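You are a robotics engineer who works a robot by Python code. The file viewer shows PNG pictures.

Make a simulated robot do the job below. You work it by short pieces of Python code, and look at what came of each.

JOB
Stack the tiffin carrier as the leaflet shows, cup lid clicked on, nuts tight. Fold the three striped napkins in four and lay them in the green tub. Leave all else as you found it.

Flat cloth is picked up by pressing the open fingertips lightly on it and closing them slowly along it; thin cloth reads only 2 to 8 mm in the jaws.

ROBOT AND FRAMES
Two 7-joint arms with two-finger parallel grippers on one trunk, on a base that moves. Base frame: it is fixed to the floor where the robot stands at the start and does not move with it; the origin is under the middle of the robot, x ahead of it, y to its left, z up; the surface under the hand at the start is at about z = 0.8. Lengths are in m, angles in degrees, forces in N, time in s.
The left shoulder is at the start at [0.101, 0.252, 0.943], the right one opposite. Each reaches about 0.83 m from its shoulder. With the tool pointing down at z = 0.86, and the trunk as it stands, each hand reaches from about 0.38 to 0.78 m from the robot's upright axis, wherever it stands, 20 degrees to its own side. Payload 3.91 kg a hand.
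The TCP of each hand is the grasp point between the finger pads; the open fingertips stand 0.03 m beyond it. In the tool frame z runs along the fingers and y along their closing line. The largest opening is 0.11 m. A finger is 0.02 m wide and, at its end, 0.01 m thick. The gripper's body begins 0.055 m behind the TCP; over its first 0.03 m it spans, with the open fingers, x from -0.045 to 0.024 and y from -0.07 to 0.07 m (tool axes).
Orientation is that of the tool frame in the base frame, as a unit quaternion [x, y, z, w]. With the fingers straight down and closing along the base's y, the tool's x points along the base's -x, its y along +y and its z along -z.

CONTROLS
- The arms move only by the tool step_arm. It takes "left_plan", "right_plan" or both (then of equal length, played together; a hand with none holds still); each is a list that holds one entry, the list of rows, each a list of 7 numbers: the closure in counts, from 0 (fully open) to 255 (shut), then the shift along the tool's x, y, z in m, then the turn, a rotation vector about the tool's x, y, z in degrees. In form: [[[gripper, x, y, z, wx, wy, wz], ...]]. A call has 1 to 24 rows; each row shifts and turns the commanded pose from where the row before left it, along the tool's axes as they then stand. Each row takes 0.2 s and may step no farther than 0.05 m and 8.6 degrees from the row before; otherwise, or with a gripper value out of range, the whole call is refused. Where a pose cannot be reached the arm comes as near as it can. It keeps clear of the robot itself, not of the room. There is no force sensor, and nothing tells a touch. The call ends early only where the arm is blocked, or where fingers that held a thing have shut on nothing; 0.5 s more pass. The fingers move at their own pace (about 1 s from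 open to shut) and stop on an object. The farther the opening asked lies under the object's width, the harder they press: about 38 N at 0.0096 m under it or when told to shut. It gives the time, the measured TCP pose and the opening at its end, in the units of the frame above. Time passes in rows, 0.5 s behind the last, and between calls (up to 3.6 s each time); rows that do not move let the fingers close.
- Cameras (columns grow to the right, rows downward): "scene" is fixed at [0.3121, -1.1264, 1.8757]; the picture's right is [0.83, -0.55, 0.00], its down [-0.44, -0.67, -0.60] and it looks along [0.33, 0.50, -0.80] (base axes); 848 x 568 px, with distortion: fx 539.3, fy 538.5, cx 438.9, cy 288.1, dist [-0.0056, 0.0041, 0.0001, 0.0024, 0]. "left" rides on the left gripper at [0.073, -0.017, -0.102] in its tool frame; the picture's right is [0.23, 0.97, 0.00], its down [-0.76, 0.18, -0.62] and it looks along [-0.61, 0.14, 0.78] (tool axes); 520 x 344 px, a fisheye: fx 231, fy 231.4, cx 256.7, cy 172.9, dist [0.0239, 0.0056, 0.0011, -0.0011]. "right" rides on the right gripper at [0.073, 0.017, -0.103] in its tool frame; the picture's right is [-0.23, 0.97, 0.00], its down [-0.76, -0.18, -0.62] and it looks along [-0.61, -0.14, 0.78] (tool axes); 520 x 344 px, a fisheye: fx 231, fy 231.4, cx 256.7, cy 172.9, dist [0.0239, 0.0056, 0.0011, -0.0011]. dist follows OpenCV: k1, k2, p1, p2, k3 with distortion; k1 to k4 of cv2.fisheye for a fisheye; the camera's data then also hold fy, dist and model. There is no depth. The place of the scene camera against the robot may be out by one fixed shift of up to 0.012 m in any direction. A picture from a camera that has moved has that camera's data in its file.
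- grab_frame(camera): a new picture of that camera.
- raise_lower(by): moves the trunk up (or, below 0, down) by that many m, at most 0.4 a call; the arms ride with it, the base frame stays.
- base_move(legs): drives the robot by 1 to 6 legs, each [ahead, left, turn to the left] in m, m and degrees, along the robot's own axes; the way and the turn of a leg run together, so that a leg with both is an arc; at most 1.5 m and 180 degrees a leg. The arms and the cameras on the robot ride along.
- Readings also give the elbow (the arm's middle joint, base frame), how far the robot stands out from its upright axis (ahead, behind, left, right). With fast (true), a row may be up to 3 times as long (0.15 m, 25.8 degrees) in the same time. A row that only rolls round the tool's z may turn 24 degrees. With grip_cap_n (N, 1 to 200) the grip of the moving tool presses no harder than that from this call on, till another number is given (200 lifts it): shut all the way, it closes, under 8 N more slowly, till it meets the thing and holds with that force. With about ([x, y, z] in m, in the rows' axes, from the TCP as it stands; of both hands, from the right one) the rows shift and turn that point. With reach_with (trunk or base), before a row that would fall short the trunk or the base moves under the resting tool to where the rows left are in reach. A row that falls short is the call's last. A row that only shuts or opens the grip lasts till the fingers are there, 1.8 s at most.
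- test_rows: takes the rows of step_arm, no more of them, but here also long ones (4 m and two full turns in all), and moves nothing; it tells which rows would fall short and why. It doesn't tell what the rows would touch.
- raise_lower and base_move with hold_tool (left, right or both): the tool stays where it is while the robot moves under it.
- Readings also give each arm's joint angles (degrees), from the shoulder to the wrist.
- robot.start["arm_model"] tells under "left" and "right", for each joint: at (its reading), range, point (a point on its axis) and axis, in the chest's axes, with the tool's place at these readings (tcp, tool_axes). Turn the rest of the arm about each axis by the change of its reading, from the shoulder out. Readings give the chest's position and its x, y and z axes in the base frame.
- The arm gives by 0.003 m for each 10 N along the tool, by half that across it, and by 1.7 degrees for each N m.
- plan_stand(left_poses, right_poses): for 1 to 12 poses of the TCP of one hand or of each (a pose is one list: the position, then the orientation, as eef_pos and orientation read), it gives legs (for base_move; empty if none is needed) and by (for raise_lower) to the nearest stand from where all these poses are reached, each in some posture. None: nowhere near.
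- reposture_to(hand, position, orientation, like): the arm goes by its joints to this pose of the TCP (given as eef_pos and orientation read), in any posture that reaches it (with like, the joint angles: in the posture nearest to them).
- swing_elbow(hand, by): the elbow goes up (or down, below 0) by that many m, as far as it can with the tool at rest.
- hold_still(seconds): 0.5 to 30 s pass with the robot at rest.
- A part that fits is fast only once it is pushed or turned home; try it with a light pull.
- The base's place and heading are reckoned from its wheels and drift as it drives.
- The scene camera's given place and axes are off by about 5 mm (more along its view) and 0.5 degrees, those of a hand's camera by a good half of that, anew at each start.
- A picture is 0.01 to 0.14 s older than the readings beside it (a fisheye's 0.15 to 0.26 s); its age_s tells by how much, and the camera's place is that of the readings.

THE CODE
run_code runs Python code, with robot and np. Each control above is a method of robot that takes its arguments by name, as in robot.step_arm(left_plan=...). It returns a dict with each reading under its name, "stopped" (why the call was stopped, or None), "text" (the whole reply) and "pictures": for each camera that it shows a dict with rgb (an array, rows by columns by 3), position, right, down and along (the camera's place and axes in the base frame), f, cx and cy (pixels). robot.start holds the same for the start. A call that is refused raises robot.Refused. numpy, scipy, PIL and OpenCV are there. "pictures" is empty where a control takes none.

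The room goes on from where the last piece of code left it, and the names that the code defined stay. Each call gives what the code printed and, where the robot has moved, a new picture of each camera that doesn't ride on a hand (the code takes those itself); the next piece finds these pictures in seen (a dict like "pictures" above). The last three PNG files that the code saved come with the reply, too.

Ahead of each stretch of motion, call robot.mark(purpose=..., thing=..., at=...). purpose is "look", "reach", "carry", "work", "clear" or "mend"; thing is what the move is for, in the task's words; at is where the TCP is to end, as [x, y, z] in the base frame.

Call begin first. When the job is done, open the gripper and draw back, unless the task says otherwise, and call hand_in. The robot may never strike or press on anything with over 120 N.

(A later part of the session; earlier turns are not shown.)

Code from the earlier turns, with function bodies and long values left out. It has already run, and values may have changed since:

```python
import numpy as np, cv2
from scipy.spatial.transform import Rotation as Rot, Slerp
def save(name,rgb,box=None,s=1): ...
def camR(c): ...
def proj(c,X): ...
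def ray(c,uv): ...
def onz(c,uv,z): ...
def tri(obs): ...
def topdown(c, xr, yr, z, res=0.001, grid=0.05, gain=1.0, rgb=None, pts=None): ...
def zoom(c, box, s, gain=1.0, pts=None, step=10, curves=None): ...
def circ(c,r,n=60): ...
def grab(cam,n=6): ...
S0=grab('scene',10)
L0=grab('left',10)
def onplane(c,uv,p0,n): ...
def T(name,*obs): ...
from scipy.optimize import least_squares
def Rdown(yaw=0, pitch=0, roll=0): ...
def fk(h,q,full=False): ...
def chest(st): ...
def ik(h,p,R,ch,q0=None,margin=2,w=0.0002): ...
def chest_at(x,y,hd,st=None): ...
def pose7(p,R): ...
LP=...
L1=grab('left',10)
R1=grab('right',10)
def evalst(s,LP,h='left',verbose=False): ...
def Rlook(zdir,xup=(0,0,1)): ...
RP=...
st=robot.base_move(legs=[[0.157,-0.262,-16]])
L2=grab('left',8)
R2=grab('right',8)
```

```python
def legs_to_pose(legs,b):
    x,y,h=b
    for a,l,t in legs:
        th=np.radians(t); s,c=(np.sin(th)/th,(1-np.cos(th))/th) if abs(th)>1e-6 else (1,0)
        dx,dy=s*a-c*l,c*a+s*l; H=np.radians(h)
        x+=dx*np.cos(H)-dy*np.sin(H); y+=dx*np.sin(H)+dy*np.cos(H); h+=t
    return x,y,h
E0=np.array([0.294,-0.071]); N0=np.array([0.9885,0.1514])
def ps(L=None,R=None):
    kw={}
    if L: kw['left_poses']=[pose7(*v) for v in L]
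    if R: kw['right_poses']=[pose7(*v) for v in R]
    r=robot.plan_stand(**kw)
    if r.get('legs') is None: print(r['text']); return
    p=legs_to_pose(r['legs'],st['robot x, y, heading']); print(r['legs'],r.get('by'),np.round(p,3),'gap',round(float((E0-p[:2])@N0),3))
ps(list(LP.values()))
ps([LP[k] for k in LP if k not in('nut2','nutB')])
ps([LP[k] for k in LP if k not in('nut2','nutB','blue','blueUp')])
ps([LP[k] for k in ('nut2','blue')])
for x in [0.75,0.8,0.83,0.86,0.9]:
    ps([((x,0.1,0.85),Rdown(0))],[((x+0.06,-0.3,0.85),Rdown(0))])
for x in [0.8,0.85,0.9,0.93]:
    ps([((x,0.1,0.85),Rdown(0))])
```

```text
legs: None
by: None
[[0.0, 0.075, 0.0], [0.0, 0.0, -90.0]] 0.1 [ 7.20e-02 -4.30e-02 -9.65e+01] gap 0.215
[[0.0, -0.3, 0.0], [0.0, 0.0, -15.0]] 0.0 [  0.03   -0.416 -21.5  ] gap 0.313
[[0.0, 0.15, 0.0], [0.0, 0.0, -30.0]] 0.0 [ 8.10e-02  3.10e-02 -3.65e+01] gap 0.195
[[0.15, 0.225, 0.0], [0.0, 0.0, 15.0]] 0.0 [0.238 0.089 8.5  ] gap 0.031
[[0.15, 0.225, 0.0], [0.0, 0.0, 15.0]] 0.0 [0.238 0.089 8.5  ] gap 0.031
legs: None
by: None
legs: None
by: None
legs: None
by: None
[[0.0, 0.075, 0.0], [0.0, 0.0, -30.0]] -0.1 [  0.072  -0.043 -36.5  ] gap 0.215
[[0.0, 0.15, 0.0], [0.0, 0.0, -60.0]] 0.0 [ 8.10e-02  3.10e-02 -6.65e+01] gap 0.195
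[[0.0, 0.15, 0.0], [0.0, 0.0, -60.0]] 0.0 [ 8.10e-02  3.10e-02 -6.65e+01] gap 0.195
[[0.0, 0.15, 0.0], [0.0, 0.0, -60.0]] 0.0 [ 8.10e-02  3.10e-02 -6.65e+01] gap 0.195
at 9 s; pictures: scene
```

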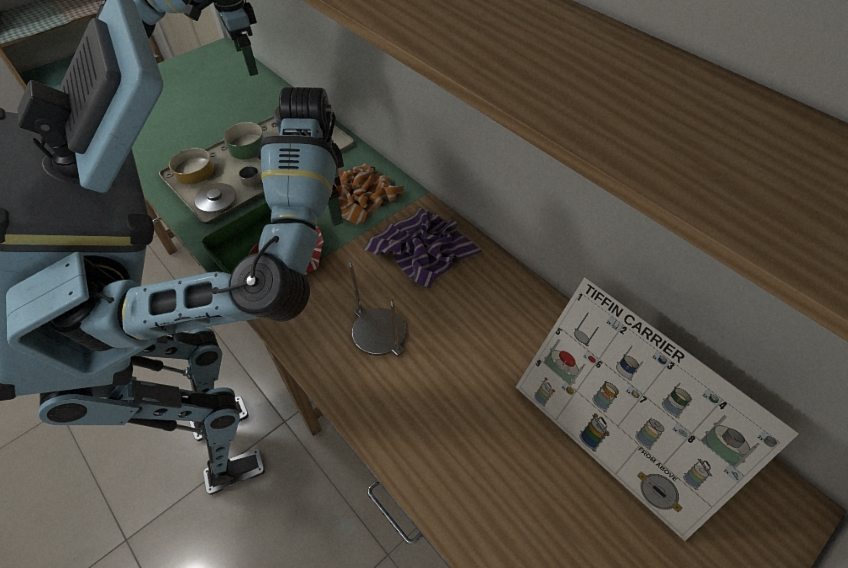

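```python
print(onz(S0,(172,252),0.0))
for s in [(0.035,-0.24,-35),(0.04,-0.20,-45),(0.03,-0.27,-28),(0.05,-0.15,-55)]:
    print(s); evalst(s,LP,verbose=True)
```

```text
[0.18107867 0.9084479  0.        ]
(0.035, -0.24, -35)
    blue [ 127.   89. -113.   41.  102.  -80.   -5.] 0.0 0.0 [0.45 0.18 1.11]
    blueUp [139.  96. -99.  53.  81. -98.   0.] 0.0 0.0 [0.42 0.21 1.11]
    nut2 [ 103.   70. -112.   11.  125.  -77.   -7.] 0.006 1.6 [0.51 0.1  1.07]
    yel [  72.  143. -108.  120.  109.  -34.    4.] 0.0 0.0 [0.21 0.22 1.29]
    lid [  80.  143. -103.  135.   87.  -43.   54.] 0.0 0.0 [0.2  0.23 1.27]
    fr_top [135.  18. -91.  82. 105. -96.  19.] 0.0 0.0 [ 0.53 -0.18  1.21]
    fr_low [ 120.   19. -100.   87.   92.  -80.   21.] 0.0 0.0 [ 0.55 -0.19  1.12]
    fr_c [122.  22. -99.  80.  95. -83.  11.] 0.0 0.0 [ 0.55 -0.17  1.13]
    bar [136.  19. -92.  73. 105. -99.   8.] 0.0 0.0 [ 0.53 -0.18  1.21]
    nutB [131.   6. -95.  53. 102. -95.   1.] 0.0 0.0 [ 0.5  -0.25  1.19]
    yelUp [ 130.  143.  -84.  118.   88. -111.   18.] 0.023 5.0 [0.16 0.25 1.07]
(0.04, -0.2, -45)
    blue [ 134.  109. -106.   56.   87.  -86.    2.] 0.0 0.0 [0.44 0.22 1.09]
    blueUp [ 133.  113.  -88.   65.   78. -102.    5.] 0.0 0.0 [0.42 0.23 1.09]
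    nut2 [ 127.   94. -126.   37.  112.  -74.    5.] 0.0 0.0 [0.5  0.17 1.1 ]
    yel [  56.  143. -122.  123.  153.  -14.  -35.] 0.0 0.0 [0.33 0.18 1.33]
    lid [  50.  143. -112.  139.   87.   -8.   60.] 0.0 0.0 [0.35 0.17 1.34]
    fr_top [136.  27. -92.  86. 105. -96.  24.] 0.0 0.0 [ 0.56 -0.19  1.21]
    fr_low [ 120.   28. -101.   91.   92.  -80.   27.] 0.0 0.0 [ 0.57 -0.19  1.12]
    fr_c [ 123.   31. -100.   85.   95.  -83.   17.] 0.0 0.0 [ 0.58 -0.17  1.14]
    bar [137.  29. -93.  78. 105. -99.  14.] 0.0 0.0 [ 0.57 -0.18  1.21]
    nutB [131.  16. -95.  60. 102. -95.   7.] 0.0 0.0 [ 0.54 -0.25  1.19]
    yelUp [ 118.  143.  -86.  113.   94. -111.   24.] 0.077 17.5 [0.25 0.27 1.12]
(0.03, -0.27, -28)
    blue [110.  67. -99.  11. 106. -83. -20.] 0.002 0.7 [0.48 0.11 1.09]
    blueUp [ 136.   80. -106.   37.   91.  -93.   -7.] 0.0 0.0 [0.43 0.17 1.14]
    nut2 [ 106.   63. -105.   11.  115.  -74.   -6.] 0.021 5.4 [0.49 0.09 1.07]
    yel [ 117.  143. -104.  116.   84.  -76.   10.] 0.0 0.0 [0.09 0.24 1.11]
    lid [ 131.  143. -108.  131.   75.  -89.   47.] 0.0 0.0 [0.1  0.23 1.05]
    fr_top [135.  13. -91.  79. 105. -96.  14.] 0.0 0.0 [ 0.51 -0.18  1.21]
    fr_low [ 120.   14. -100.   84.   92.  -80.   17.] 0.0 0.0 [ 0.52 -0.19  1.12]
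    fr_c [122.  16. -99.  76.  95. -83.   7.] 0.0 0.0 [ 0.52 -0.18  1.13]
    bar [136.  13. -91.  68. 105. -99.   3.] 0.0 0.0 [ 0.51 -0.18  1.22]
    nutB [131.  -1. -95.  47. 102. -95.  -5.] 0.0 0.0 [ 0.48 -0.26  1.19]
    yelUp [ 138.  138.  -87.  118.   84. -111.   15.] 0.0 0.0 [0.13 0.24 1.04]
(0.05, -0.15, -55)
    blue [131. 126. -99.  68.  83. -89.   7.] 0.0 0.0 [0.44 0.24 1.08]
    blueUp [ 130.  128.  -83.   75.   79. -103.    9.] 0.0 0.0 [0.42 0.25 1.08]
    nut2 [ 134.  116. -111.   55.   88.  -81.   15.] 0.0 0.0 [0.49 0.21 1.07]
    yel [  48.  137. -138.  127.   60.   17.   60.] 0.0 0.0 [0.44 0.16 1.33]
    lid [  50.  143. -128.  140.   86.    3.   60.] 0.008 2.1 [0.41 0.16 1.35]
    fr_top [136.  34. -94.  88. 105. -97.  29.] 0.0 0.0 [ 0.59 -0.19  1.21]
    fr_low [ 121.   35. -102.   92.   92.  -80.   31.] 0.0 0.0 [ 0.6  -0.2   1.12]
    fr_c [ 124.   39. -101.   88.   94.  -83.   22.] 0.0 0.0 [ 0.61 -0.18  1.14]
    bar [ 138.   36.  -94.   81.  104. -100.   19.] 0.0 0.0 [ 0.59 -0.18  1.21]
    nutB [132.  25. -96.  63. 101. -95.  12.] 0.0 0.0 [ 0.56 -0.24  1.19]
    yelUp [  34.  143. -116.  128.  160.  -17.  -28.] 0.063 15.8 [0.45 0.1  1.36]
at 9 s; pictures: none, as the robot has not moved
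```

```python
lib3=r'''
from scipy.ndimage import map_coordinates, gaussian_filter
def samp(c,uv,sig=0.0):
    im=np.asarray(c['rgb'],np.float32)
    return np.stack([map_coordinates(im[...,k],[uv[...,1],uv[...,0]],order=1,mode='nearest') for k in range(3)],-1)
def edgepts(c,curve,w=3.0,mask=None,thr=4,score=None):
    # strongest colour edge across a projected closed curve
    uv=proj(c,curve); t=np.roll(uv,-1,0)-np.roll(uv,1,0); t/=np.linalg.norm(t,axis=1)[:,None]; n=np.stack([t[:,1],-t[:,0]],1)
    if np.mean(np.sum(n*(uv-uv.mean(0)),1))<0: n=-n
    s=np.arange(-w-1,w+1.01,0.25); v=samp(c,uv[:,None,:]+s[None,:,None]*n[:,None,:])
    if score is None: g=np.linalg.norm(v[:,8:]-v[:,:-8],axis=2)
    else:
        sv=score(v); g=sv[:,:-8]-sv[:,8:]
    g=gaussian_filter(g,(0,1.5)); ss=s[4:-4]; k=g.argmax(1)
    ok=(g.max(1)>thr)&(k>0)&(k<len(ss)-1)&(uv[:,0]>2)&(uv[:,1]>2)&(uv[:,0]<c['rgb'].shape[1]-3)&(uv[:,1]<c['rgb'].shape[0]-3)
    if mask is not None: ok&=mask
    return (uv+ss[k][:,None]*n)[ok]
def fitcirc(obs,c0,r0,fixr=False,fixz=False):
    # obs: list of (cam, pixel array); horizontal circle
    def un(p): return np.array([p[0],p[1],c0[2] if fixz else p[2]]),(r0 if fixr else p[3])
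    def f(p):
        C,r=un(p); out=[]
        for c,uv in obs:
            X=onz(c,uv,C[2]); d=X-C; rr=np.linalg.norm(d,axis=1); Y=C+d/rr[:,None]*r
            tt=np.stack([-d[:,1],d[:,0],0*rr],1)/rr[:,None]
            u0=proj(c,Y); tu=proj(c,Y+tt*1e-4)-u0; tu/=np.linalg.norm(tu,axis=1)[:,None]
            e=uv-u0; out.append(e[:,0]*tu[:,1]-e[:,1]*tu[:,0])
        return np.concatenate(out+[np.array([(p[2]-c0[2])*1,(p[3]-r0)*1])])
    s=least_squares(f,list(c0)+[r0],loss='soft_l1',f_scale=0.4,x_scale=0.001)
    C,r=un(s.x); return C,r,float(np.median(np.abs(s.fun)))
def autocirc(cams,c0,r0,w=(4,2.5,2),fixr=False,fixz=False,score=None,masks=None,n=90,thr=4):
    C,r=np.array(c0,float),r0
    for ww in w:
        obs=[(c,edgepts(c,circ(C,r,n),ww,None if masks is None else masks[i],thr,score)) for i,c in enumerate(cams)]
        C,r,e=fitcirc(obs,C,r,fixr,fixz)
    return C,r,e
def arcmask(a0,a1,n=90):
    t=np.arange(n)*360/n; return ((t-a0)%360)<=((a1-a0)%360)
def around(c,X,half,s,gain=1.3,**k):
    u=proj(c,np.array(X,float)); x0,y0=int(u[0]-half),int(u[1]-half)
    return zoom(c,(x0,y0,x0+2*half,y0+2*half),s,gain,**k)
def hcat(ims):
    H=max(i.shape[0] for i in ims); return np.concatenate([np.pad(i,((0,H-i.shape[0]),(0,4),(0,0))) for i in ims],1)
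def vcat(ims):
    W=max(i.shape[1] for i in ims); return np.concatenate([np.pad(i,((0,4),(0,W-i.shape[1]),(0,0))) for i in ims],0)
'''
open('/workdir/lib2.py','w').write(lib3); exec(lib3)
for nm,c0,cams in [('blue',(0.733,0.34,0.882),[L1,L2,R1]),('green',(0.565,0.335,0.865),[L0,L1,L2])]:
    C,r,e=autocirc(cams,c0,0.056); print(nm,C.round(4),round(r,4),e)
    globals()['C_'+nm]=(C,r)
cur=[circ(*C_blue),circ(*C_green)]
save('a.png',vcat([hcat([around(c,C_blue[0],40,5,curves=cur) for c in (L1,L2,R1,S0)]),hcat([around(c,C_green[0],50,4,curves=cur) for c in (L0,L1,L2,S0)])]))
```

```text
blue [0.7282 0.3415 0.8742] 0.056 0.5890426939729382
green [0.5686 0.3373 0.8609] 0.0579 0.6320074885909499
at 9 s; pictures: a.png
```

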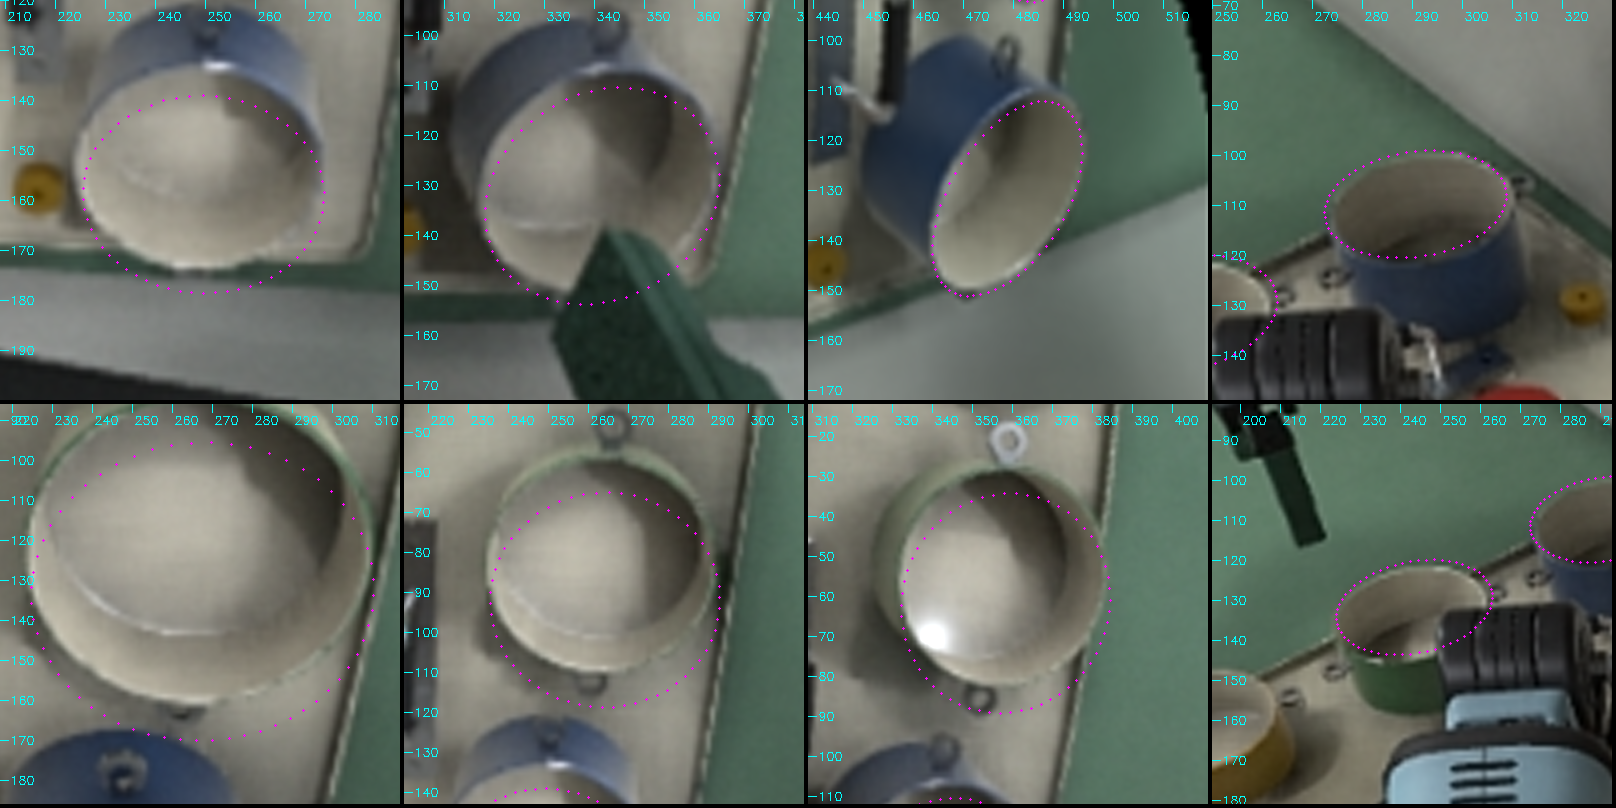

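```python
for nm,c0,cams in [('blue',(0.716,0.339,0.877),[L1,L2]),('green',(0.554,0.334,0.862),[L0,L1,L2])]:
    C,r,e=autocirc(cams,c0,0.056,w=(3,2,1.5)); print(nm,C.round(4),round(r,4),e)
    globals()['C_'+nm]=(C,r)
cur=[circ(*C_blue),circ(*C_green)]
save('a.png',vcat([hcat([around(c,C_blue[0],40,5,curves=cur) for c in (L1,L2,R1,S0)]),hcat([around(c,C_green[0],50,4,curves=cur) for c in (L0,L1,L2,S0)])]))
```

```text
blue [0.7214 0.3377 0.8649] 0.057 0.3386773128233762
green [0.5548 0.3329 0.859 ] 0.0571 0.3284734408732737
at 9 s; pictures: a.png
```

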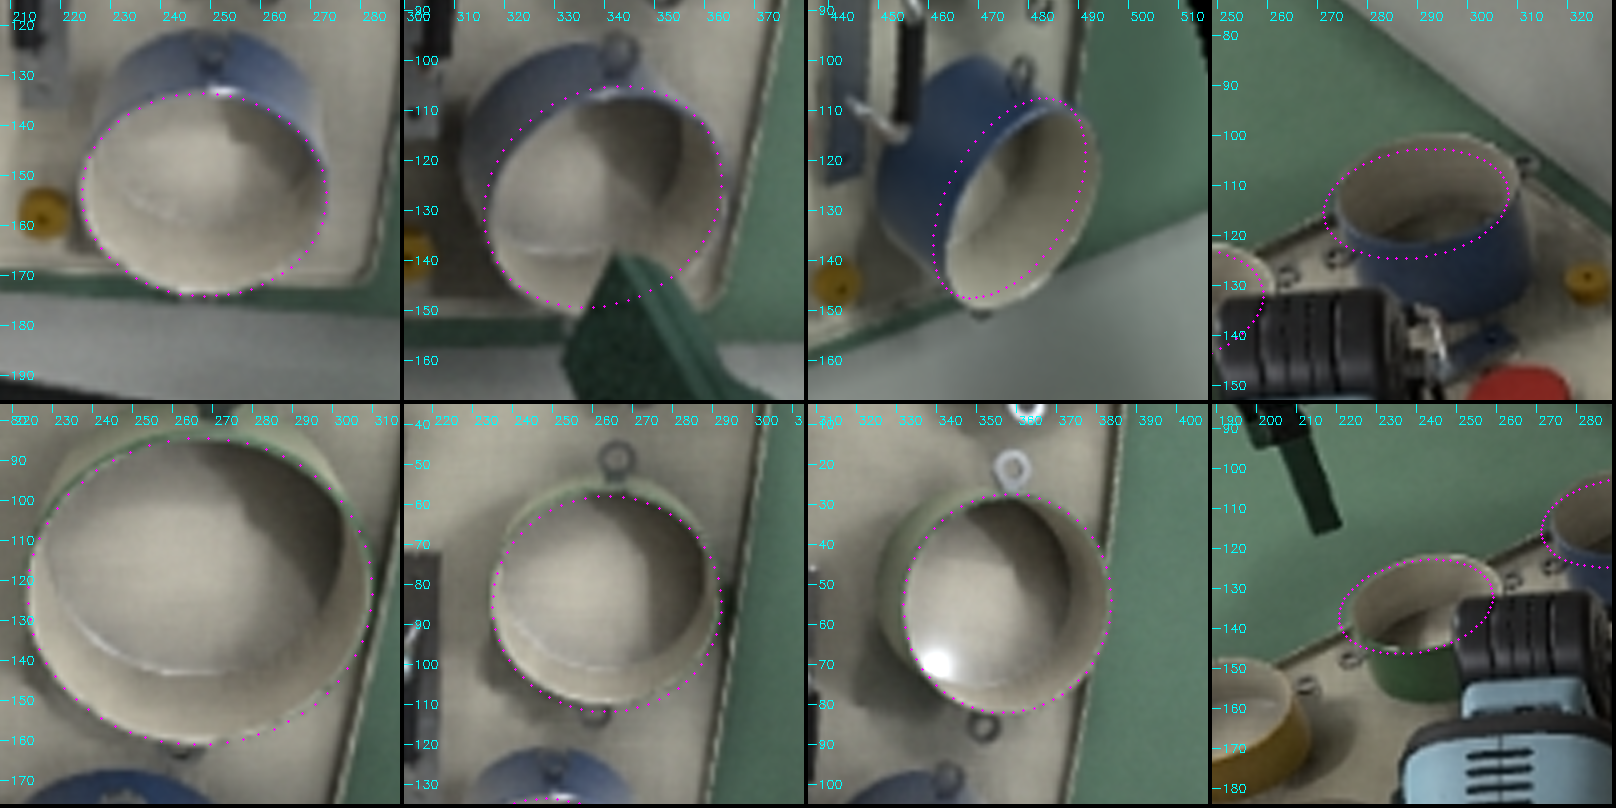

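```python
lib4=r'''
GR={'left':0,'right':0}
def cnt(w): return float(np.clip(255*(1-w/0.11),0,255))
def cur(h): return np.array(st[h+'_eef_pos'],float),Rot.from_quat(st[h+'_orientation'])
def yawof(R): 
    x=-R.as_matrix()[:,0]; return float(np.degrees(np.arctan2(x[1],x[0])))
def path(p0,R0,wps,v=0.04,w=7.5,smooth=True,n=None):
    P=[np.array(p0,float)]; Rs=[R0]
    for wp in wps:
        P.append(np.array(wp[0],float) if wp[0] is not None else P[-1]); Rs.append(wp[1] if wp[1] is not None else Rs[-1])
    vs=[(wp[2] if len(wp)>2 else v) for wp in wps]
    T=[0]
    for i in range(len(wps)): T.append(T[-1]+max(np.linalg.norm(P[i+1]-P[i])/vs[i],np.degrees((Rs[i].inv()*Rs[i+1]).magnitude())/w,1e-3))
    T=np.array(T); P=np.array(P); Q=np.array([r.as_quat() for r in Rs])
    for i in range(1,len(Q)):
        if Q[i]@Q[i-1]<0: Q[i]=-Q[i]
    sl=Slerp(T,Rot.from_quat(Q))
    ex=(2 if T[-1]>3 else 1) if smooth else 0
    N=max(int(np.ceil(T[-1]-1e-6)),1) if n is None else n-ex
    out=[]
    for k in range(1,N+ex+1):
        ts=np.clip((k-np.linspace(0,ex,9 if ex else 1))/N,0,1)*T[-1]
        p=np.stack([np.interp(ts,T,P[:,j]) for j in range(3)],1).mean(0)
        out.append((p,sl(np.clip(ts,0,T[-1])).mean()))
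    return out
def torows(p0,R0,poses,g):
    rows=[]; p,R=p0,R0
    for i,(q,S) in enumerate(poses):
        gi=g[min(i,len(g)-1)] if isinstance(g,(list,tuple,np.ndarray)) else g
        rows.append([float(gi)]+[float(x) for x in R.inv().apply(q-p)]+[float(x) for x in np.degrees((R.inv()*S).as_rotvec())]); p,R=q,S
    return rows
def show(hs=('left','right')):
    for h in hs:
        p,R=cur(h); z=R.as_matrix()[:,2]
        print(h,p.round(4),'yaw %.1f'%yawof(R),'z',z.round(3),'w',st[h+'_gripper_width'],'q',st[h+'_joint angles'],'elb',st[h+'_elbow'])
    if st.get('stopped'): print('STOPPED:',st['stopped'])
    ex=[l for l in st['text'].split('\n') if not any(l.startswith(k) for k in('clock','left_','right_','trunk','robot x','stands','chest'))]
    if ex: print('NOTE:',ex)
def play(plans,test=False,quiet=False,**kw):
    global st
    n=max(len(r) for r in plans.values())
    for h in plans: plans[h]=plans[h]+[[plans[h][-1][0],0,0,0,0,0,0]]*(n-len(plans[h]))
    if test:
        for i in range(0,1):
            r=robot.test_rows(**{h+'_plan':[plans[h][:24]] for h in plans}); print(n,'rows:',r['text'][-600:])
        return r
    k=int(np.ceil(n/24)); m=int(np.ceil(n/k))
    for i in range(0,n,m):
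        st=robot.step_arm(**{h+'_plan':[plans[h][i:i+m]] for h in plans},**kw)
        for h in plans: GR[h]=plans[h][i:i+m][-1][0]
        if st.get('stopped'): break
    if not quiet or st.get('stopped'): show(list(plans))
    return st
def mk(h,wps,g=None,start=None,**k):
    p0,R0=start or cur(h); return torows(p0,R0,path(p0,R0,wps,**k),GR[h] if g is None else g)
def go(h,wps,g=None,test=False,v=0.04,w=7.5,smooth=True,**kw):
    return play({h:mk(h,wps,g,v=v,w=w,smooth=smooth)},test,**kw)
def rel(h,d,g=None,v=0.02,dyaw=0,**kw):
    p,R=cur(h); return go(h,[(p+np.array(d),Rot.from_euler('z',dyaw,degrees=True)*R)],g,v=v,**kw)
def grip(h,g,**kw): return play({h:[[g,0,0,0,0,0,0]]},**kw)
'''
open('/workdir/lib3.py','w').write(lib4); exec(lib4)
u=lambda a:np.array([np.cos(np.radians(a)),np.sin(np.radians(a)),0])
g=np.array([0.72,0.337,0.965])-0.055*u(98.7)
go('left',[(g+[-0.01,-0.01,0.05],Rdown(8.7)),(g,None,0.03)],cnt(0.034),test=True)
robot.mark(purpose='reach',thing='blue tin',at=g.tolist())
go('left',[(g+[-0.01,-0.01,0.05],Rdown(8.7)),(g,None,0.03)],cnt(0.034))
L3=grab('left',8)
save('a.png',zoom(L3,(100,0,520,260),3.5,1.3,curves=[circ((0.72,0.337,0.873),0.056)],step=20))
```

```text
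11 rows: every row is in reach
left [0.7283 0.2827 0.9655] yaw 8.5 z [-0.006 -0.    -1.   ] w 0.0346 q [127.0, 47.8, -99.7, 55.3, 96.7, -90.8, 21.9] elb [0.424, 0.326, 1.1489]
NOTE: ["left joints allow a turn about the tool's z of: [190.0, -150.0]"]
at 11 s; pictures: scene, a.png
```

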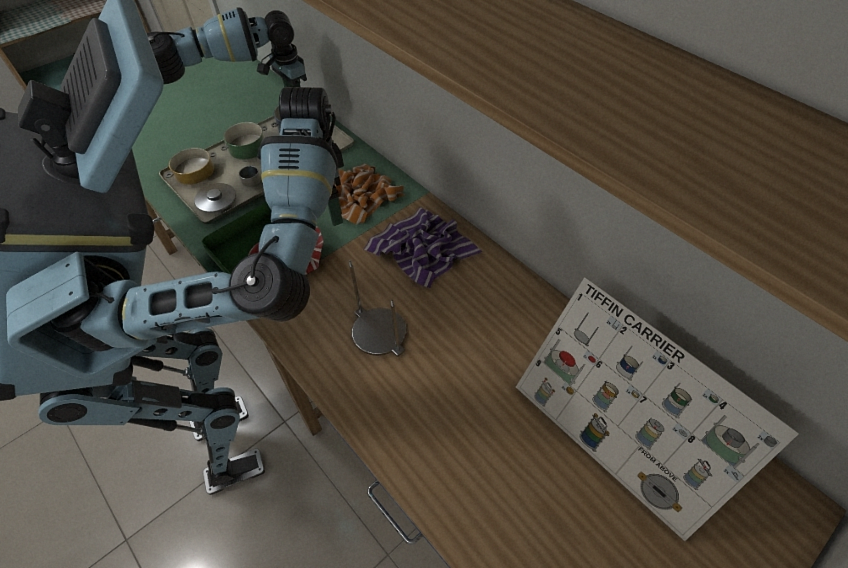

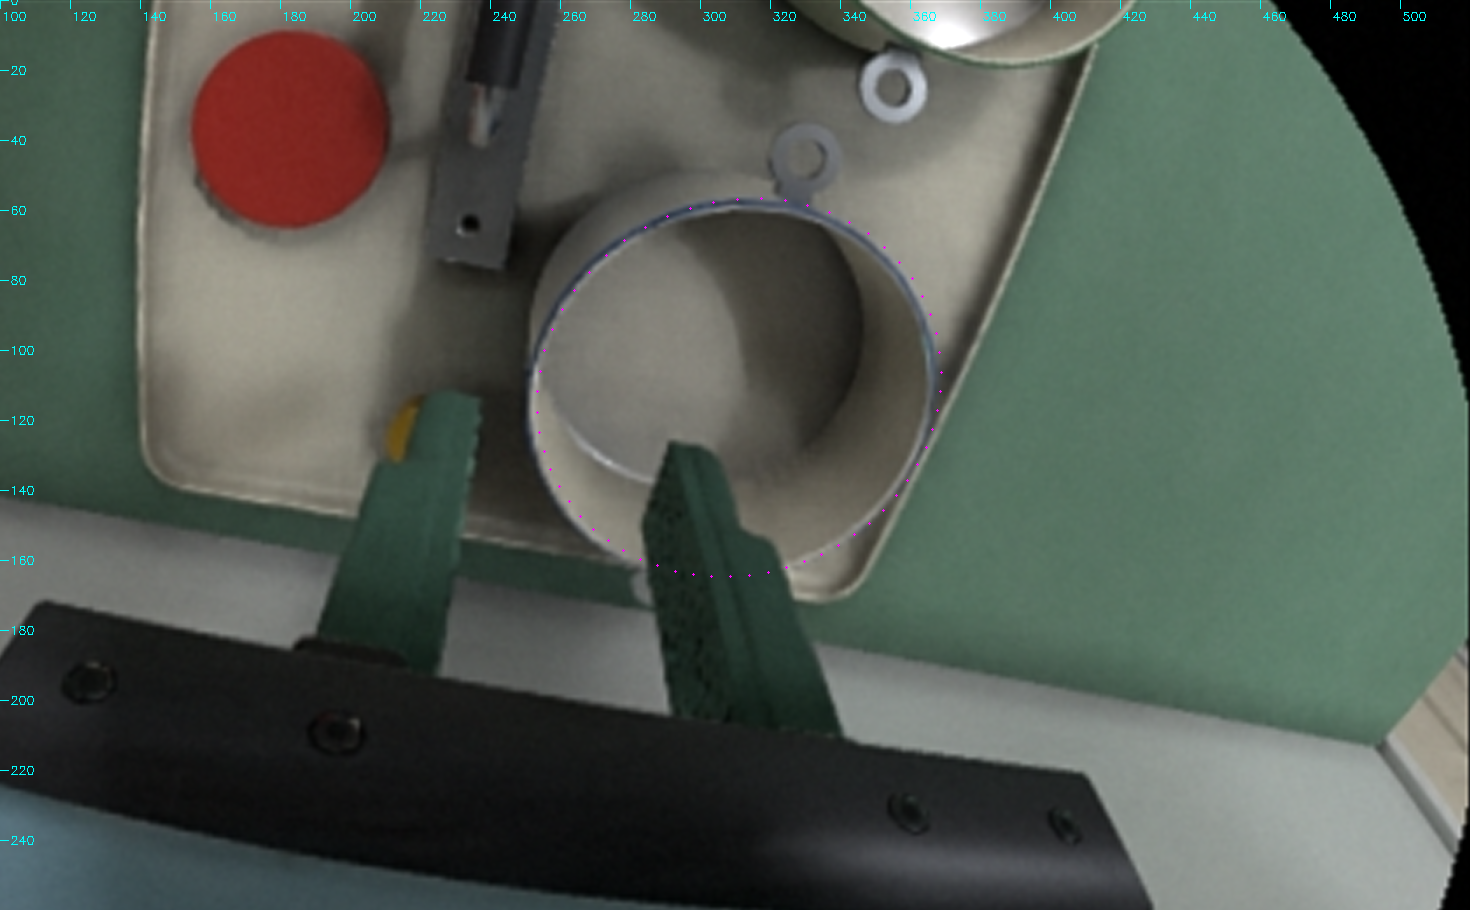

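```python
def toolcam(c,p,R):
    d=dict(c); d['position']=R.inv().apply(c['position']-p)
    for k in('right','down','along'): d[k]=R.inv().apply(c[k])
    return d
tc=toolcam(L3,*cur('left')); print({k:np.round(tc[k],4) for k in('position','right','down','along')})
def tips(w): return [(sx*0.01,sy*(w/2+t),0.03) for sx in(1,-1) for sy in(1,-1) for t in(0,0.01)]
tc0=dict(tc); tc0['rgb']=L1['rgb']
save('a.png',vcat([zoom(tc,(190,95,340,215),8,2.2,pts=tips(0.0346)),hcat([zoom(tc0,(130,90,200,160),8,2.2,pts=tips(0.1098)),zoom(tc0,(315,125,385,195),8,2.2,pts=tips(0.1098))])]))
C,r,e=autocirc([L2,L3],(0.72,0.3355,0.873),0.056,w=(2.5,2,1.5)); print(C,r,e)
T('blue ear',(L3,(330,45.5)),(L2,(343.5,98.5)))
T('green ear far',(L3,(355.3,25)),(L2,(352.3,86)))
T('bar hole',(L3,(234,63.6)),(L2,(302.5,111.3)))
T('red',(L3,(183,36.5)),(L2,(276.5,102.5)))
```

```text
{'position': array([ 0.0739, -0.0163, -0.1026]), 'right': array([0.2262, 0.9741, 0.002 ]), 'down': array([-0.7605,  0.1779, -0.6246]), 'along': array([-0.6088,  0.1397,  0.7809])}
[0.72055946 0.33466737 0.87670499] 0.05541078152004994 0.4232034916437819
blue ear [0.6547 0.3275 0.8527] [array([1.5, 0.2]), array([-0.6,  0. ])]
green ear far [0.6247 0.3429 0.845 ] [array([1.2, 0.4]), array([-0.6, -0.1])]
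bar hole [0.7115 0.2523 0.8249] [array([ 0.7, -0.5]), array([-0.3,  0.3])]
red [0.7016 0.1906 0.8169] [array([ 0.6, -0.6]), array([-0.2,  0.3])]
at 11 s; pictures: a.png
```

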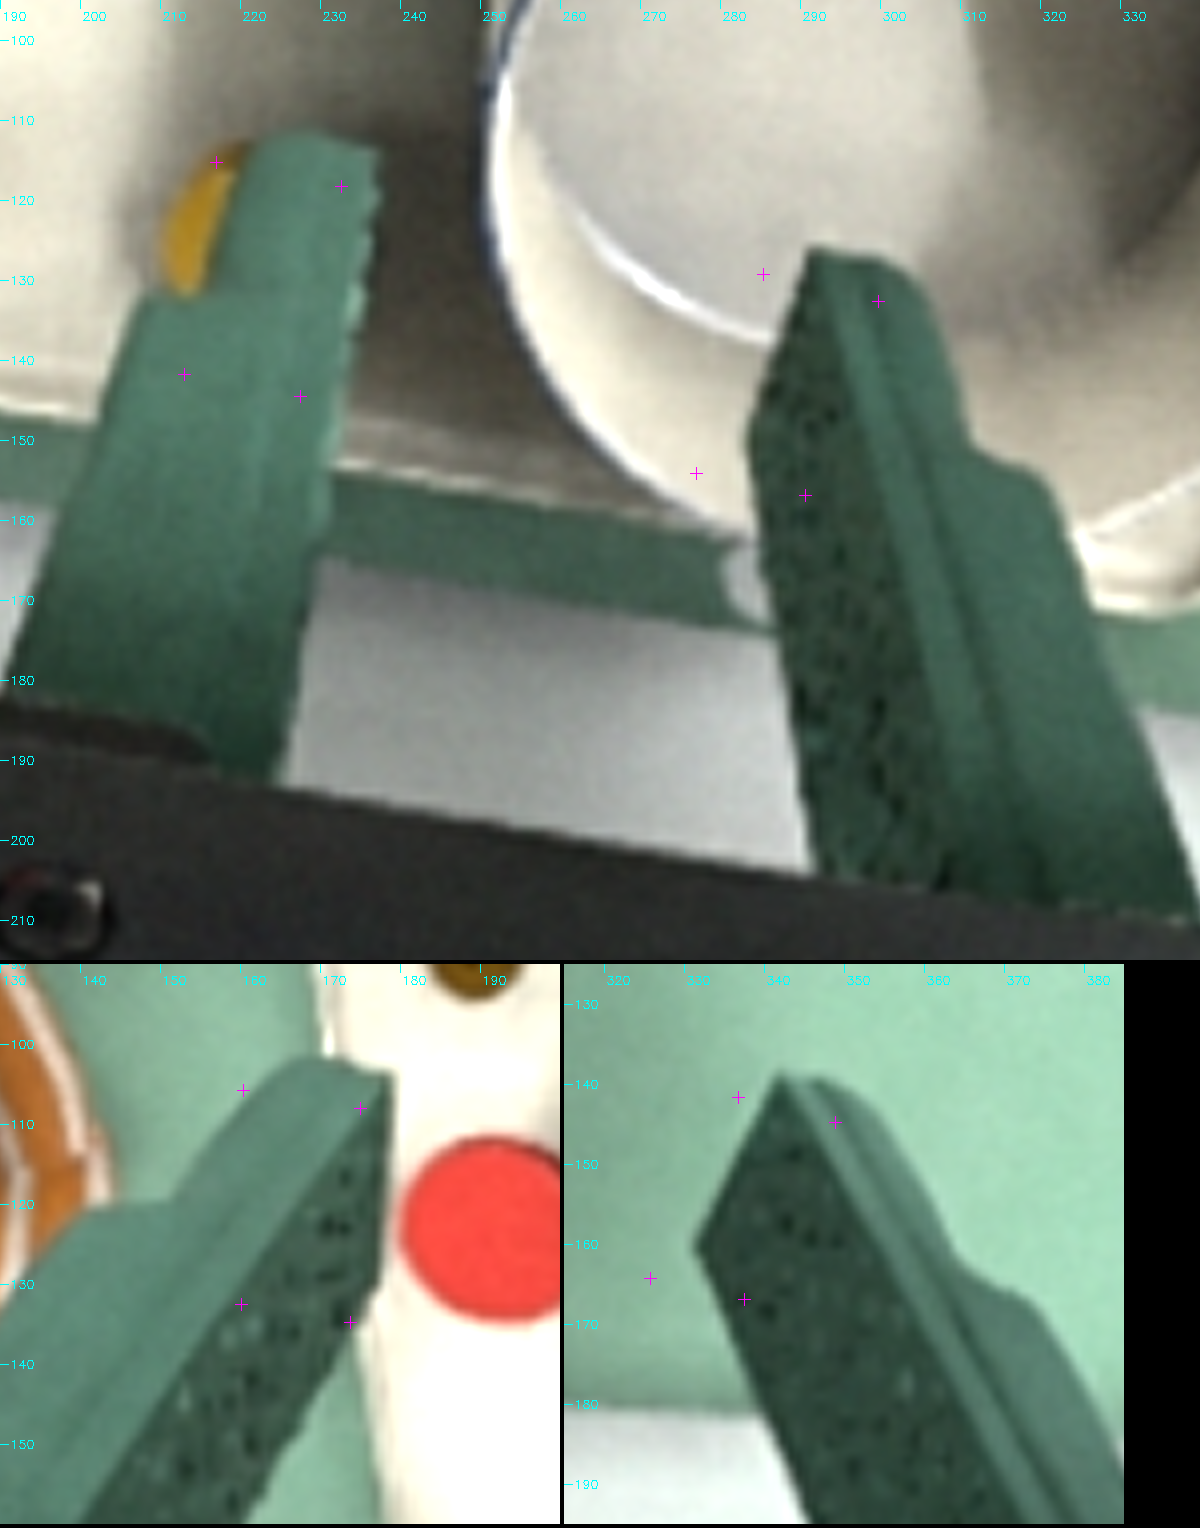

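```python
lib5=r'''
CORR={'left':np.zeros(6),'right':np.zeros(6)}   # shift in camera axes (m), turn in camera axes (rad)
def corr(c,x):
    d=dict(c); raw=c.get('raw',c); A=camR(raw); d['raw']={k:raw[k] for k in('position','right','down','along')}
    d['position']=raw['position']+A.T@x[:3]
    B=Rot.from_rotvec(x[3:]).as_matrix().T@A
    d['right'],d['down'],d['along']=B
    return d
def grab(cam,n=6):
    ps=[robot.grab_frame(camera=cam) for i in range(n)]
    r=ps[-1]; ps=[p['pictures'][cam] for p in ps]
    c=dict(ps[-1]); c['rgb']=np.mean([p['rgb'].astype(np.float32) for p in ps],0); c['cam']=cam
    if cam in('left','right'): c['tcp']=cur(cam); c['w']=st[cam+'_gripper_width']
    return corr(c,CORR[cam]) if cam in CORR else c
'''
open('/workdir/lib4.py','w').write(lib5); exec(lib5)
tcs=[toolcam(L0,np.array(robot.start['left_eef_pos']),Rot.from_quat(robot.start['left_orientation'])),tc]
for t in tcs: print({k:np.round(t[k],4) for k in('position','right','down','along')})
TL=dict(tc)
for k in('position','right','down','along'): TL[k]=np.mean([t[k] for t in tcs],0)
tipobsL=[((1,-1,0.0346),(237.3,113.3)),((1,1,0.0346),(291,125.7)),((-1,1,0.0346),(283.3,149.8)),((1,-1,0.1098),(179.3,103.2)),((1,1,0.1098),(342,138.5)),((-1,1,0.1098),(331,160.3)),((-1,-1,0.1098),(177.8,130))]
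def ftip(x,T0,obs):
    c=corr(T0,x[:6]); X=np.array([(a*x[6],b*(w/2+x[7]),0.03) for (a,b,w),_ in obs])
    return np.r_[((proj(c,X)-np.array([o[1] for o in obs]))/0.5).ravel(),x[:3]/0.003,x[3:6]/np.radians(0.3),(x[6]-0.01)/0.001,x[7]/0.0005]
s=least_squares(ftip,[0,0,0,0,0,0,0.01,0],args=(TL,tipobsL),x_scale=0.001); print(s.x.round(4),np.degrees(s.x[3:6]).round(2),s.fun.round(1))
CORR['left']=s.x[:6].copy(); print(corr(TL,CORR['left'])['position'])
L0,L1,L2,L3=[corr(c,CORR['left']) for c in(L0,L1,L2,L3)]
C,r,e=autocirc([L2,L3],(0.718,0.332,0.876),0.056,w=(2.5,2,1.5)); print(C,r,e)
eb=T('blue ear',(L3,(330,45.5)),(L2,(343.5,98.5)))
T('green ear far',(L3,(355.3,25)),(L2,(352.3,86)))
T('bar hole',(L3,(234,63.6)),(L2,(302.5,111.3)))
T('red',(L3,(183,36.5)),(L2,(276.5,102.5)))
T('red01',(L0,(170.5,169.8)),(L1,(192.7,123.3)))
T('green ear near 01',(L0,(271.5,70.7)),(L1,(267,49.5)))
for z in (0.870,0.874,0.878):
    C,r,e=autocirc([L3],(C[0],C[1],z),r,w=(2,1.5),fixz=True); E=onz(L3,(330,45.5),z-0.026); print(C.round(4),round(r,4),e,E.round(4),np.linalg.norm((E-C)[:2]),np.degrees(np.arctan2(*(C-E)[1::-1])))
save('a.png',around(L3,C,80,7,curves=[circ(C,r)]))
```

```text
{'position': array([ 0.0738, -0.0168, -0.1027]), 'right': array([ 2.267e-01,  9.740e-01, -2.000e-04]), 'down': array([-0.7612,  0.1769, -0.6239]), 'along': array([-0.6077,  0.1415,  0.7814])}
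{'position': array([ 0.0739, -0.0163, -0.1026]), 'right': array([0.2262, 0.9741, 0.002 ]), 'down': array([-0.7605,  0.1779, -0.6246]), 'along': array([-0.6088,  0.1397,  0.7809])}
[-0.0032  0.0027  0.0007 -0.0011 -0.001  -0.002   0.0097  0.0004] [-0.06 -0.06 -0.11] [ 0.1  0.9  0.6 -0.5 -1.1  0.1  0.1  0.3  0.  -0.5  0.3  0.2 -0.1 -0.4
 -1.1  0.9  0.2 -0.2 -0.2 -0.4 -0.3  0.9]
[ 0.07068517 -0.01909507 -0.1037245 ]
[0.71733261 0.32738572 0.88788911] 0.05423445386005882 0.4237349876888676
blue ear [0.6587 0.3256 0.851 ] [array([1. , 0.2]), array([-0.4,  0. ])]
green ear far [0.6284 0.3407 0.8439] [array([0.7, 0.2]), array([-0.3, -0. ])]
bar hole [0.7165 0.2498 0.8219] [array([ 0.6, -0.4]), array([-0.2,  0.2])]
red [0.7062 0.1874 0.815 ] [array([ 0.6, -0.6]), array([-0.2,  0.3])]
red01 [0.6896 0.1915 0.8305] [array([-0.4, -0.2]), array([0.3, 0.1])]
green ear near 01 [0.487  0.3184 0.8506] [array([ 0.5, -0.1]), array([-0.3,  0.1])]
[0.7169 0.327  0.87  ] 0.0543 0.3580792530749247 [0.6589 0.327  0.844 ] 0.05799907349564311 0.08199086497228286
[0.7171 0.3271 0.874 ] 0.0544 0.6690283167851272 [0.6589 0.3257 0.848 ] 0.058157793526712125 1.4708128679555224
[0.7173 0.3274 0.878 ] 0.0545 0.4629606638892442 [0.659  0.3244 0.852 ] 0.05842647287013228 2.9395391954757226
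at 11 s; pictures: a.png
```

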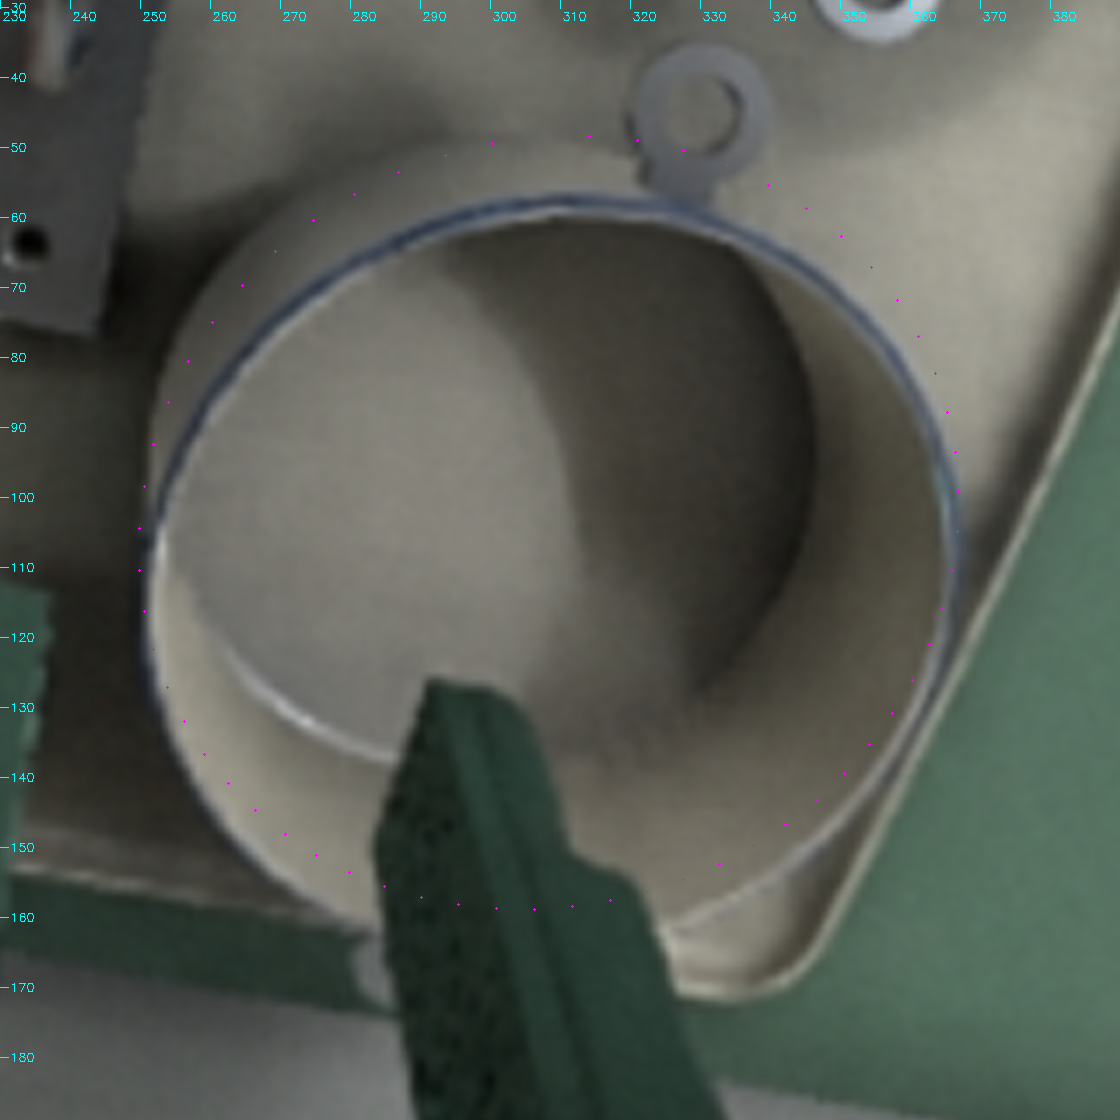

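```python
rimL3=np.array([(310,56.7),(280,65),(260,84),(250.3,115),(260,145),(275,158.5),(340,155.5),(358,137),(367,110),(360,82),(345,67)],float)
for z in (0.866,0.870,0.874,0.878):
    C,r,e=fitcirc([(L3,rimL3)],(0.72,0.33,z),0.056,fixz=True); print(C.round(4),round(r,4),round(e,2))
    for dz in (0.02,0.025,0.03):
        E=onz(L3,(330,45.5),z-dz); F=2*C-E; F[2]=E[2]; print('    ',dz,E.round(4),np.linalg.norm((E-C)[:2]).round(4),np.degrees(np.arctan2(*(C-E)[1::-1])).round(1),proj(L3,F).round(1))
C,r,e=fitcirc([(L3,rimL3)],(0.72,0.33,0.874),0.056,fixz=True)
print(autocirc([S0],(0.73,0.345,0.874),0.056,fixz=True,w=(2,1.5)))
print(autocirc([R1],(0.728,0.3415,0.874),0.056,fixz=True,w=(2,1.5)))
print(autocirc([L1],C,0.056,fixz=True,w=(2,1.5)))
print(autocirc([L2],C,0.056,fixz=True,w=(2,1.5)))
for c,uv in [(S0,(275,125)),(S0,(312,105.8))]: print(onz(c,uv,0.85))
```

```text
[0.7283 0.3361 0.866 ] 0.059 0.13
     0.02 [0.6589 0.3263 0.846 ] 0.07 8.0 [286.9 161.9]
     0.025 [0.6588 0.3279 0.841 ] 0.0699 6.7 [285.3 159.1]
     0.03 [0.6588 0.3296 0.836 ] 0.0698 5.4 [283.7 156.4]
[0.727  0.3345 0.87  ] 0.0579 0.13
     0.02 [0.659 0.325 0.85 ] 0.0687 7.9 [286.8 161.7]
     0.025 [0.6589 0.3266 0.845 ] 0.0685 6.6 [285.1 158.8]
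     0.03 [0.6588 0.3283 0.84  ] 0.0684 5.2 [283.5 156.1]
[0.7257 0.3328 0.874 ] 0.0567 0.13
     0.02 [0.659  0.3237 0.854 ] 0.0673 7.8 [286.6 161.4]
     0.025 [0.6589 0.3253 0.849 ] 0.0671 6.4 [284.9 158.6]
     0.03 [0.6589 0.327  0.844 ] 0.067 5.0 [283.3 155.8]
[0.7243 0.3312 0.878 ] 0.0556 0.13
     0.02 [0.6591 0.3224 0.858 ] 0.0659 7.7 [286.5 161.2]
     0.025 [0.659 0.324 0.853] 0.0657 6.3 [284.7 158.3]
     0.03 [0.6589 0.3257 0.848 ] 0.0656 4.9 [283.1 155.4]
(array([0.73055443, 0.33632673, 0.874     ]), np.float64(0.05684898108347213), 0.21627629216618582)
(array([0.7229767 , 0.34066068, 0.874     ]), np.float64(0.05742744854531147), 0.25674669728266164)
(array([0.71957022, 0.33359516, 0.874     ]), np.float64(0.056167421786852856), 0.18866609033273396)
(array([0.72487099, 0.33480877, 0.874     ]), np.float64(0.05673865550777901), 0.2200846993670254)
[0.66465479 0.32962178 0.85      ]
[0.80379408 0.35756628 0.85      ]
at 11 s; pictures: none, as the robot has not moved
```

```python
g=np.array([0.7277,0.3353,0.868])-0.0572*u(98.7)
robot.mark(purpose='reach',thing='blue tin',at=g.tolist())
go('left',[(g+[0,0,0.045],Rdown(8.7)),(g,None,0.02)],cnt(0.034),v=0.03)
L4=grab('left',8)
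save('a.png',zoom(L4,(200,0,520,230),4.5,1.5,curves=[circ((0.7277,0.3353,0.868),0.0585)],step=20))
```

```text
left [0.7369 0.279  0.8677] yaw 9.1 z [ 0.006  0.    -1.   ] w 0.0346 q [117.3, 45.5, -100.9, 51.8, 96.6, -80.0, 21.3] elb [0.4331, 0.3139, 1.1059]
NOTE: ["left joints allow a turn about the tool's z of: [190.0, -150.0]"]
at 13 s; pictures: scene, a.png
```

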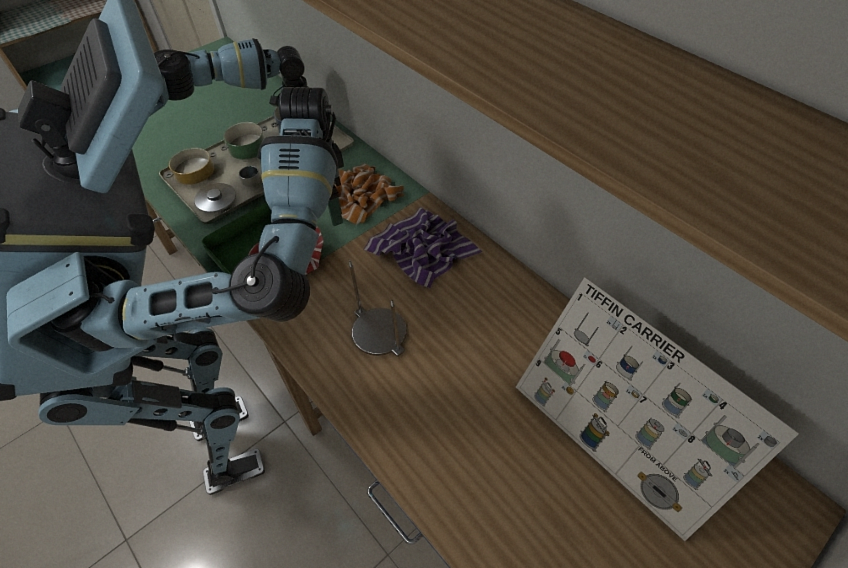

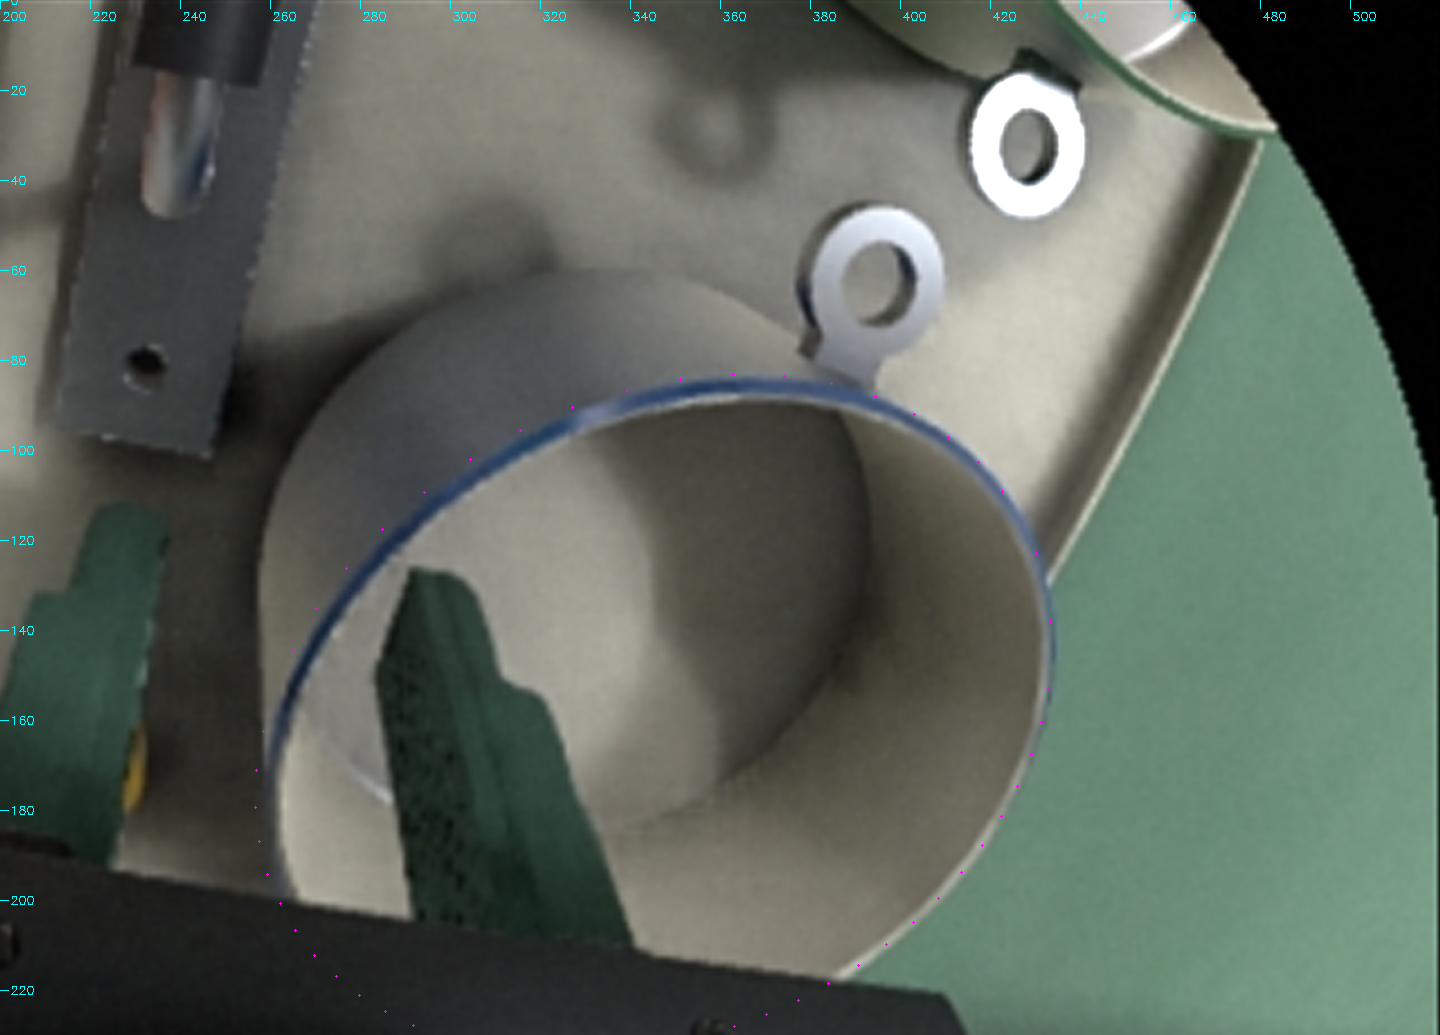

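```python
def fkw(h,s=None):
    s=s or st; P_,A_=fk(h,s[h+'_joint angles']); cp,cR=chest(s); return cR@P_+cp,Rot.from_matrix(cR@A_)
p,R=fkw('left'); print('fk',p.round(4),yawof(R),R.as_matrix()[:,2].round(4)); print(cur('left')[1].as_matrix()[:,2].round(4))
tc=toolcam({**L4,**L4['raw']},*cur('left')); print({k:np.round(tc[k],4) for k in('position','right','down','along')})
rimL4=np.array([(363,83.5),(330,90),(300,106),(275,131),(260,163),(259.5,185),(400,208.5),(420,186),(432,160),(434,135),(422,107),(400,90.5)],float)
C,r,e=fitcirc([(L3,rimL3),(L4,rimL4)],(0.728,0.335,0.868),0.058); print(C,r,e)
eb=T('blue ear',(L3,(330,45.5)),(L4,(395.2,62.7)))
print(np.linalg.norm((eb-C)[:2]),np.degrees(np.arctan2(*(C-eb)[1::-1])))
T('green ear far',(L3,(355.3,25)),(L4,(428.5,32.3)))
T('bar hole',(L3,(234,63.6)),(L4,(232.3,81.5)))
for uv in [(395.2,53.3),(395.2,72.2),(386.9,63.5),(403.6,62)]: print(onz(L4,uv,eb[2]).round(4))
for uv in [(232.3,76.3),(232.3,86.8),(227.5,81.5),(237.3,81.5),(212.5,94.8),(246.7,101.7)]: print(onz(L4,uv,0.81).round(4))
```

```text
fk [0.7369 0.2789 0.8676] 8.974429153936123 [ 5.1e-03  1.0e-04 -1.0e+00]
[ 6.e-03  5.e-04 -1.e+00]
{'position': array([ 0.0734, -0.0166, -0.1025]), 'right': array([2.263e-01, 9.740e-01, 4.000e-04]), 'down': array([-0.7618,  0.1772, -0.623 ]), 'along': array([-0.6069,  0.1408,  0.7822])}
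[0.72688098 0.3349069  0.86935497] 0.05785464519598233 0.20090119778395343
blue ear [0.6588 0.3226 0.8572] [array([ 0.1, -0.3]), array([-0.1,  0.4])]
0.06917510243189667 10.259693539684768
green ear far [0.6289 0.3394 0.8456] [array([0. , 0.1]), array([ 0. , -0.1])]
bar hole [0.7178 0.2497 0.8186] [array([0.4, 0. ]), array([-0.6, -0. ])]
[0.6544 0.3195 0.8572]
[0.6629 0.3257 0.8572]
[0.6616 0.3183 0.8572]
[0.6554 0.3269 0.8572]
[0.7167 0.2489 0.81  ]
[0.7241 0.2516 0.81  ]
[0.7215 0.247  0.81  ]
[0.7191 0.2535 0.81  ]
[0.735  0.2399 0.81  ]
[0.7312 0.2653 0.81  ]
at 13 s; pictures: none, as the robot has not moved
```

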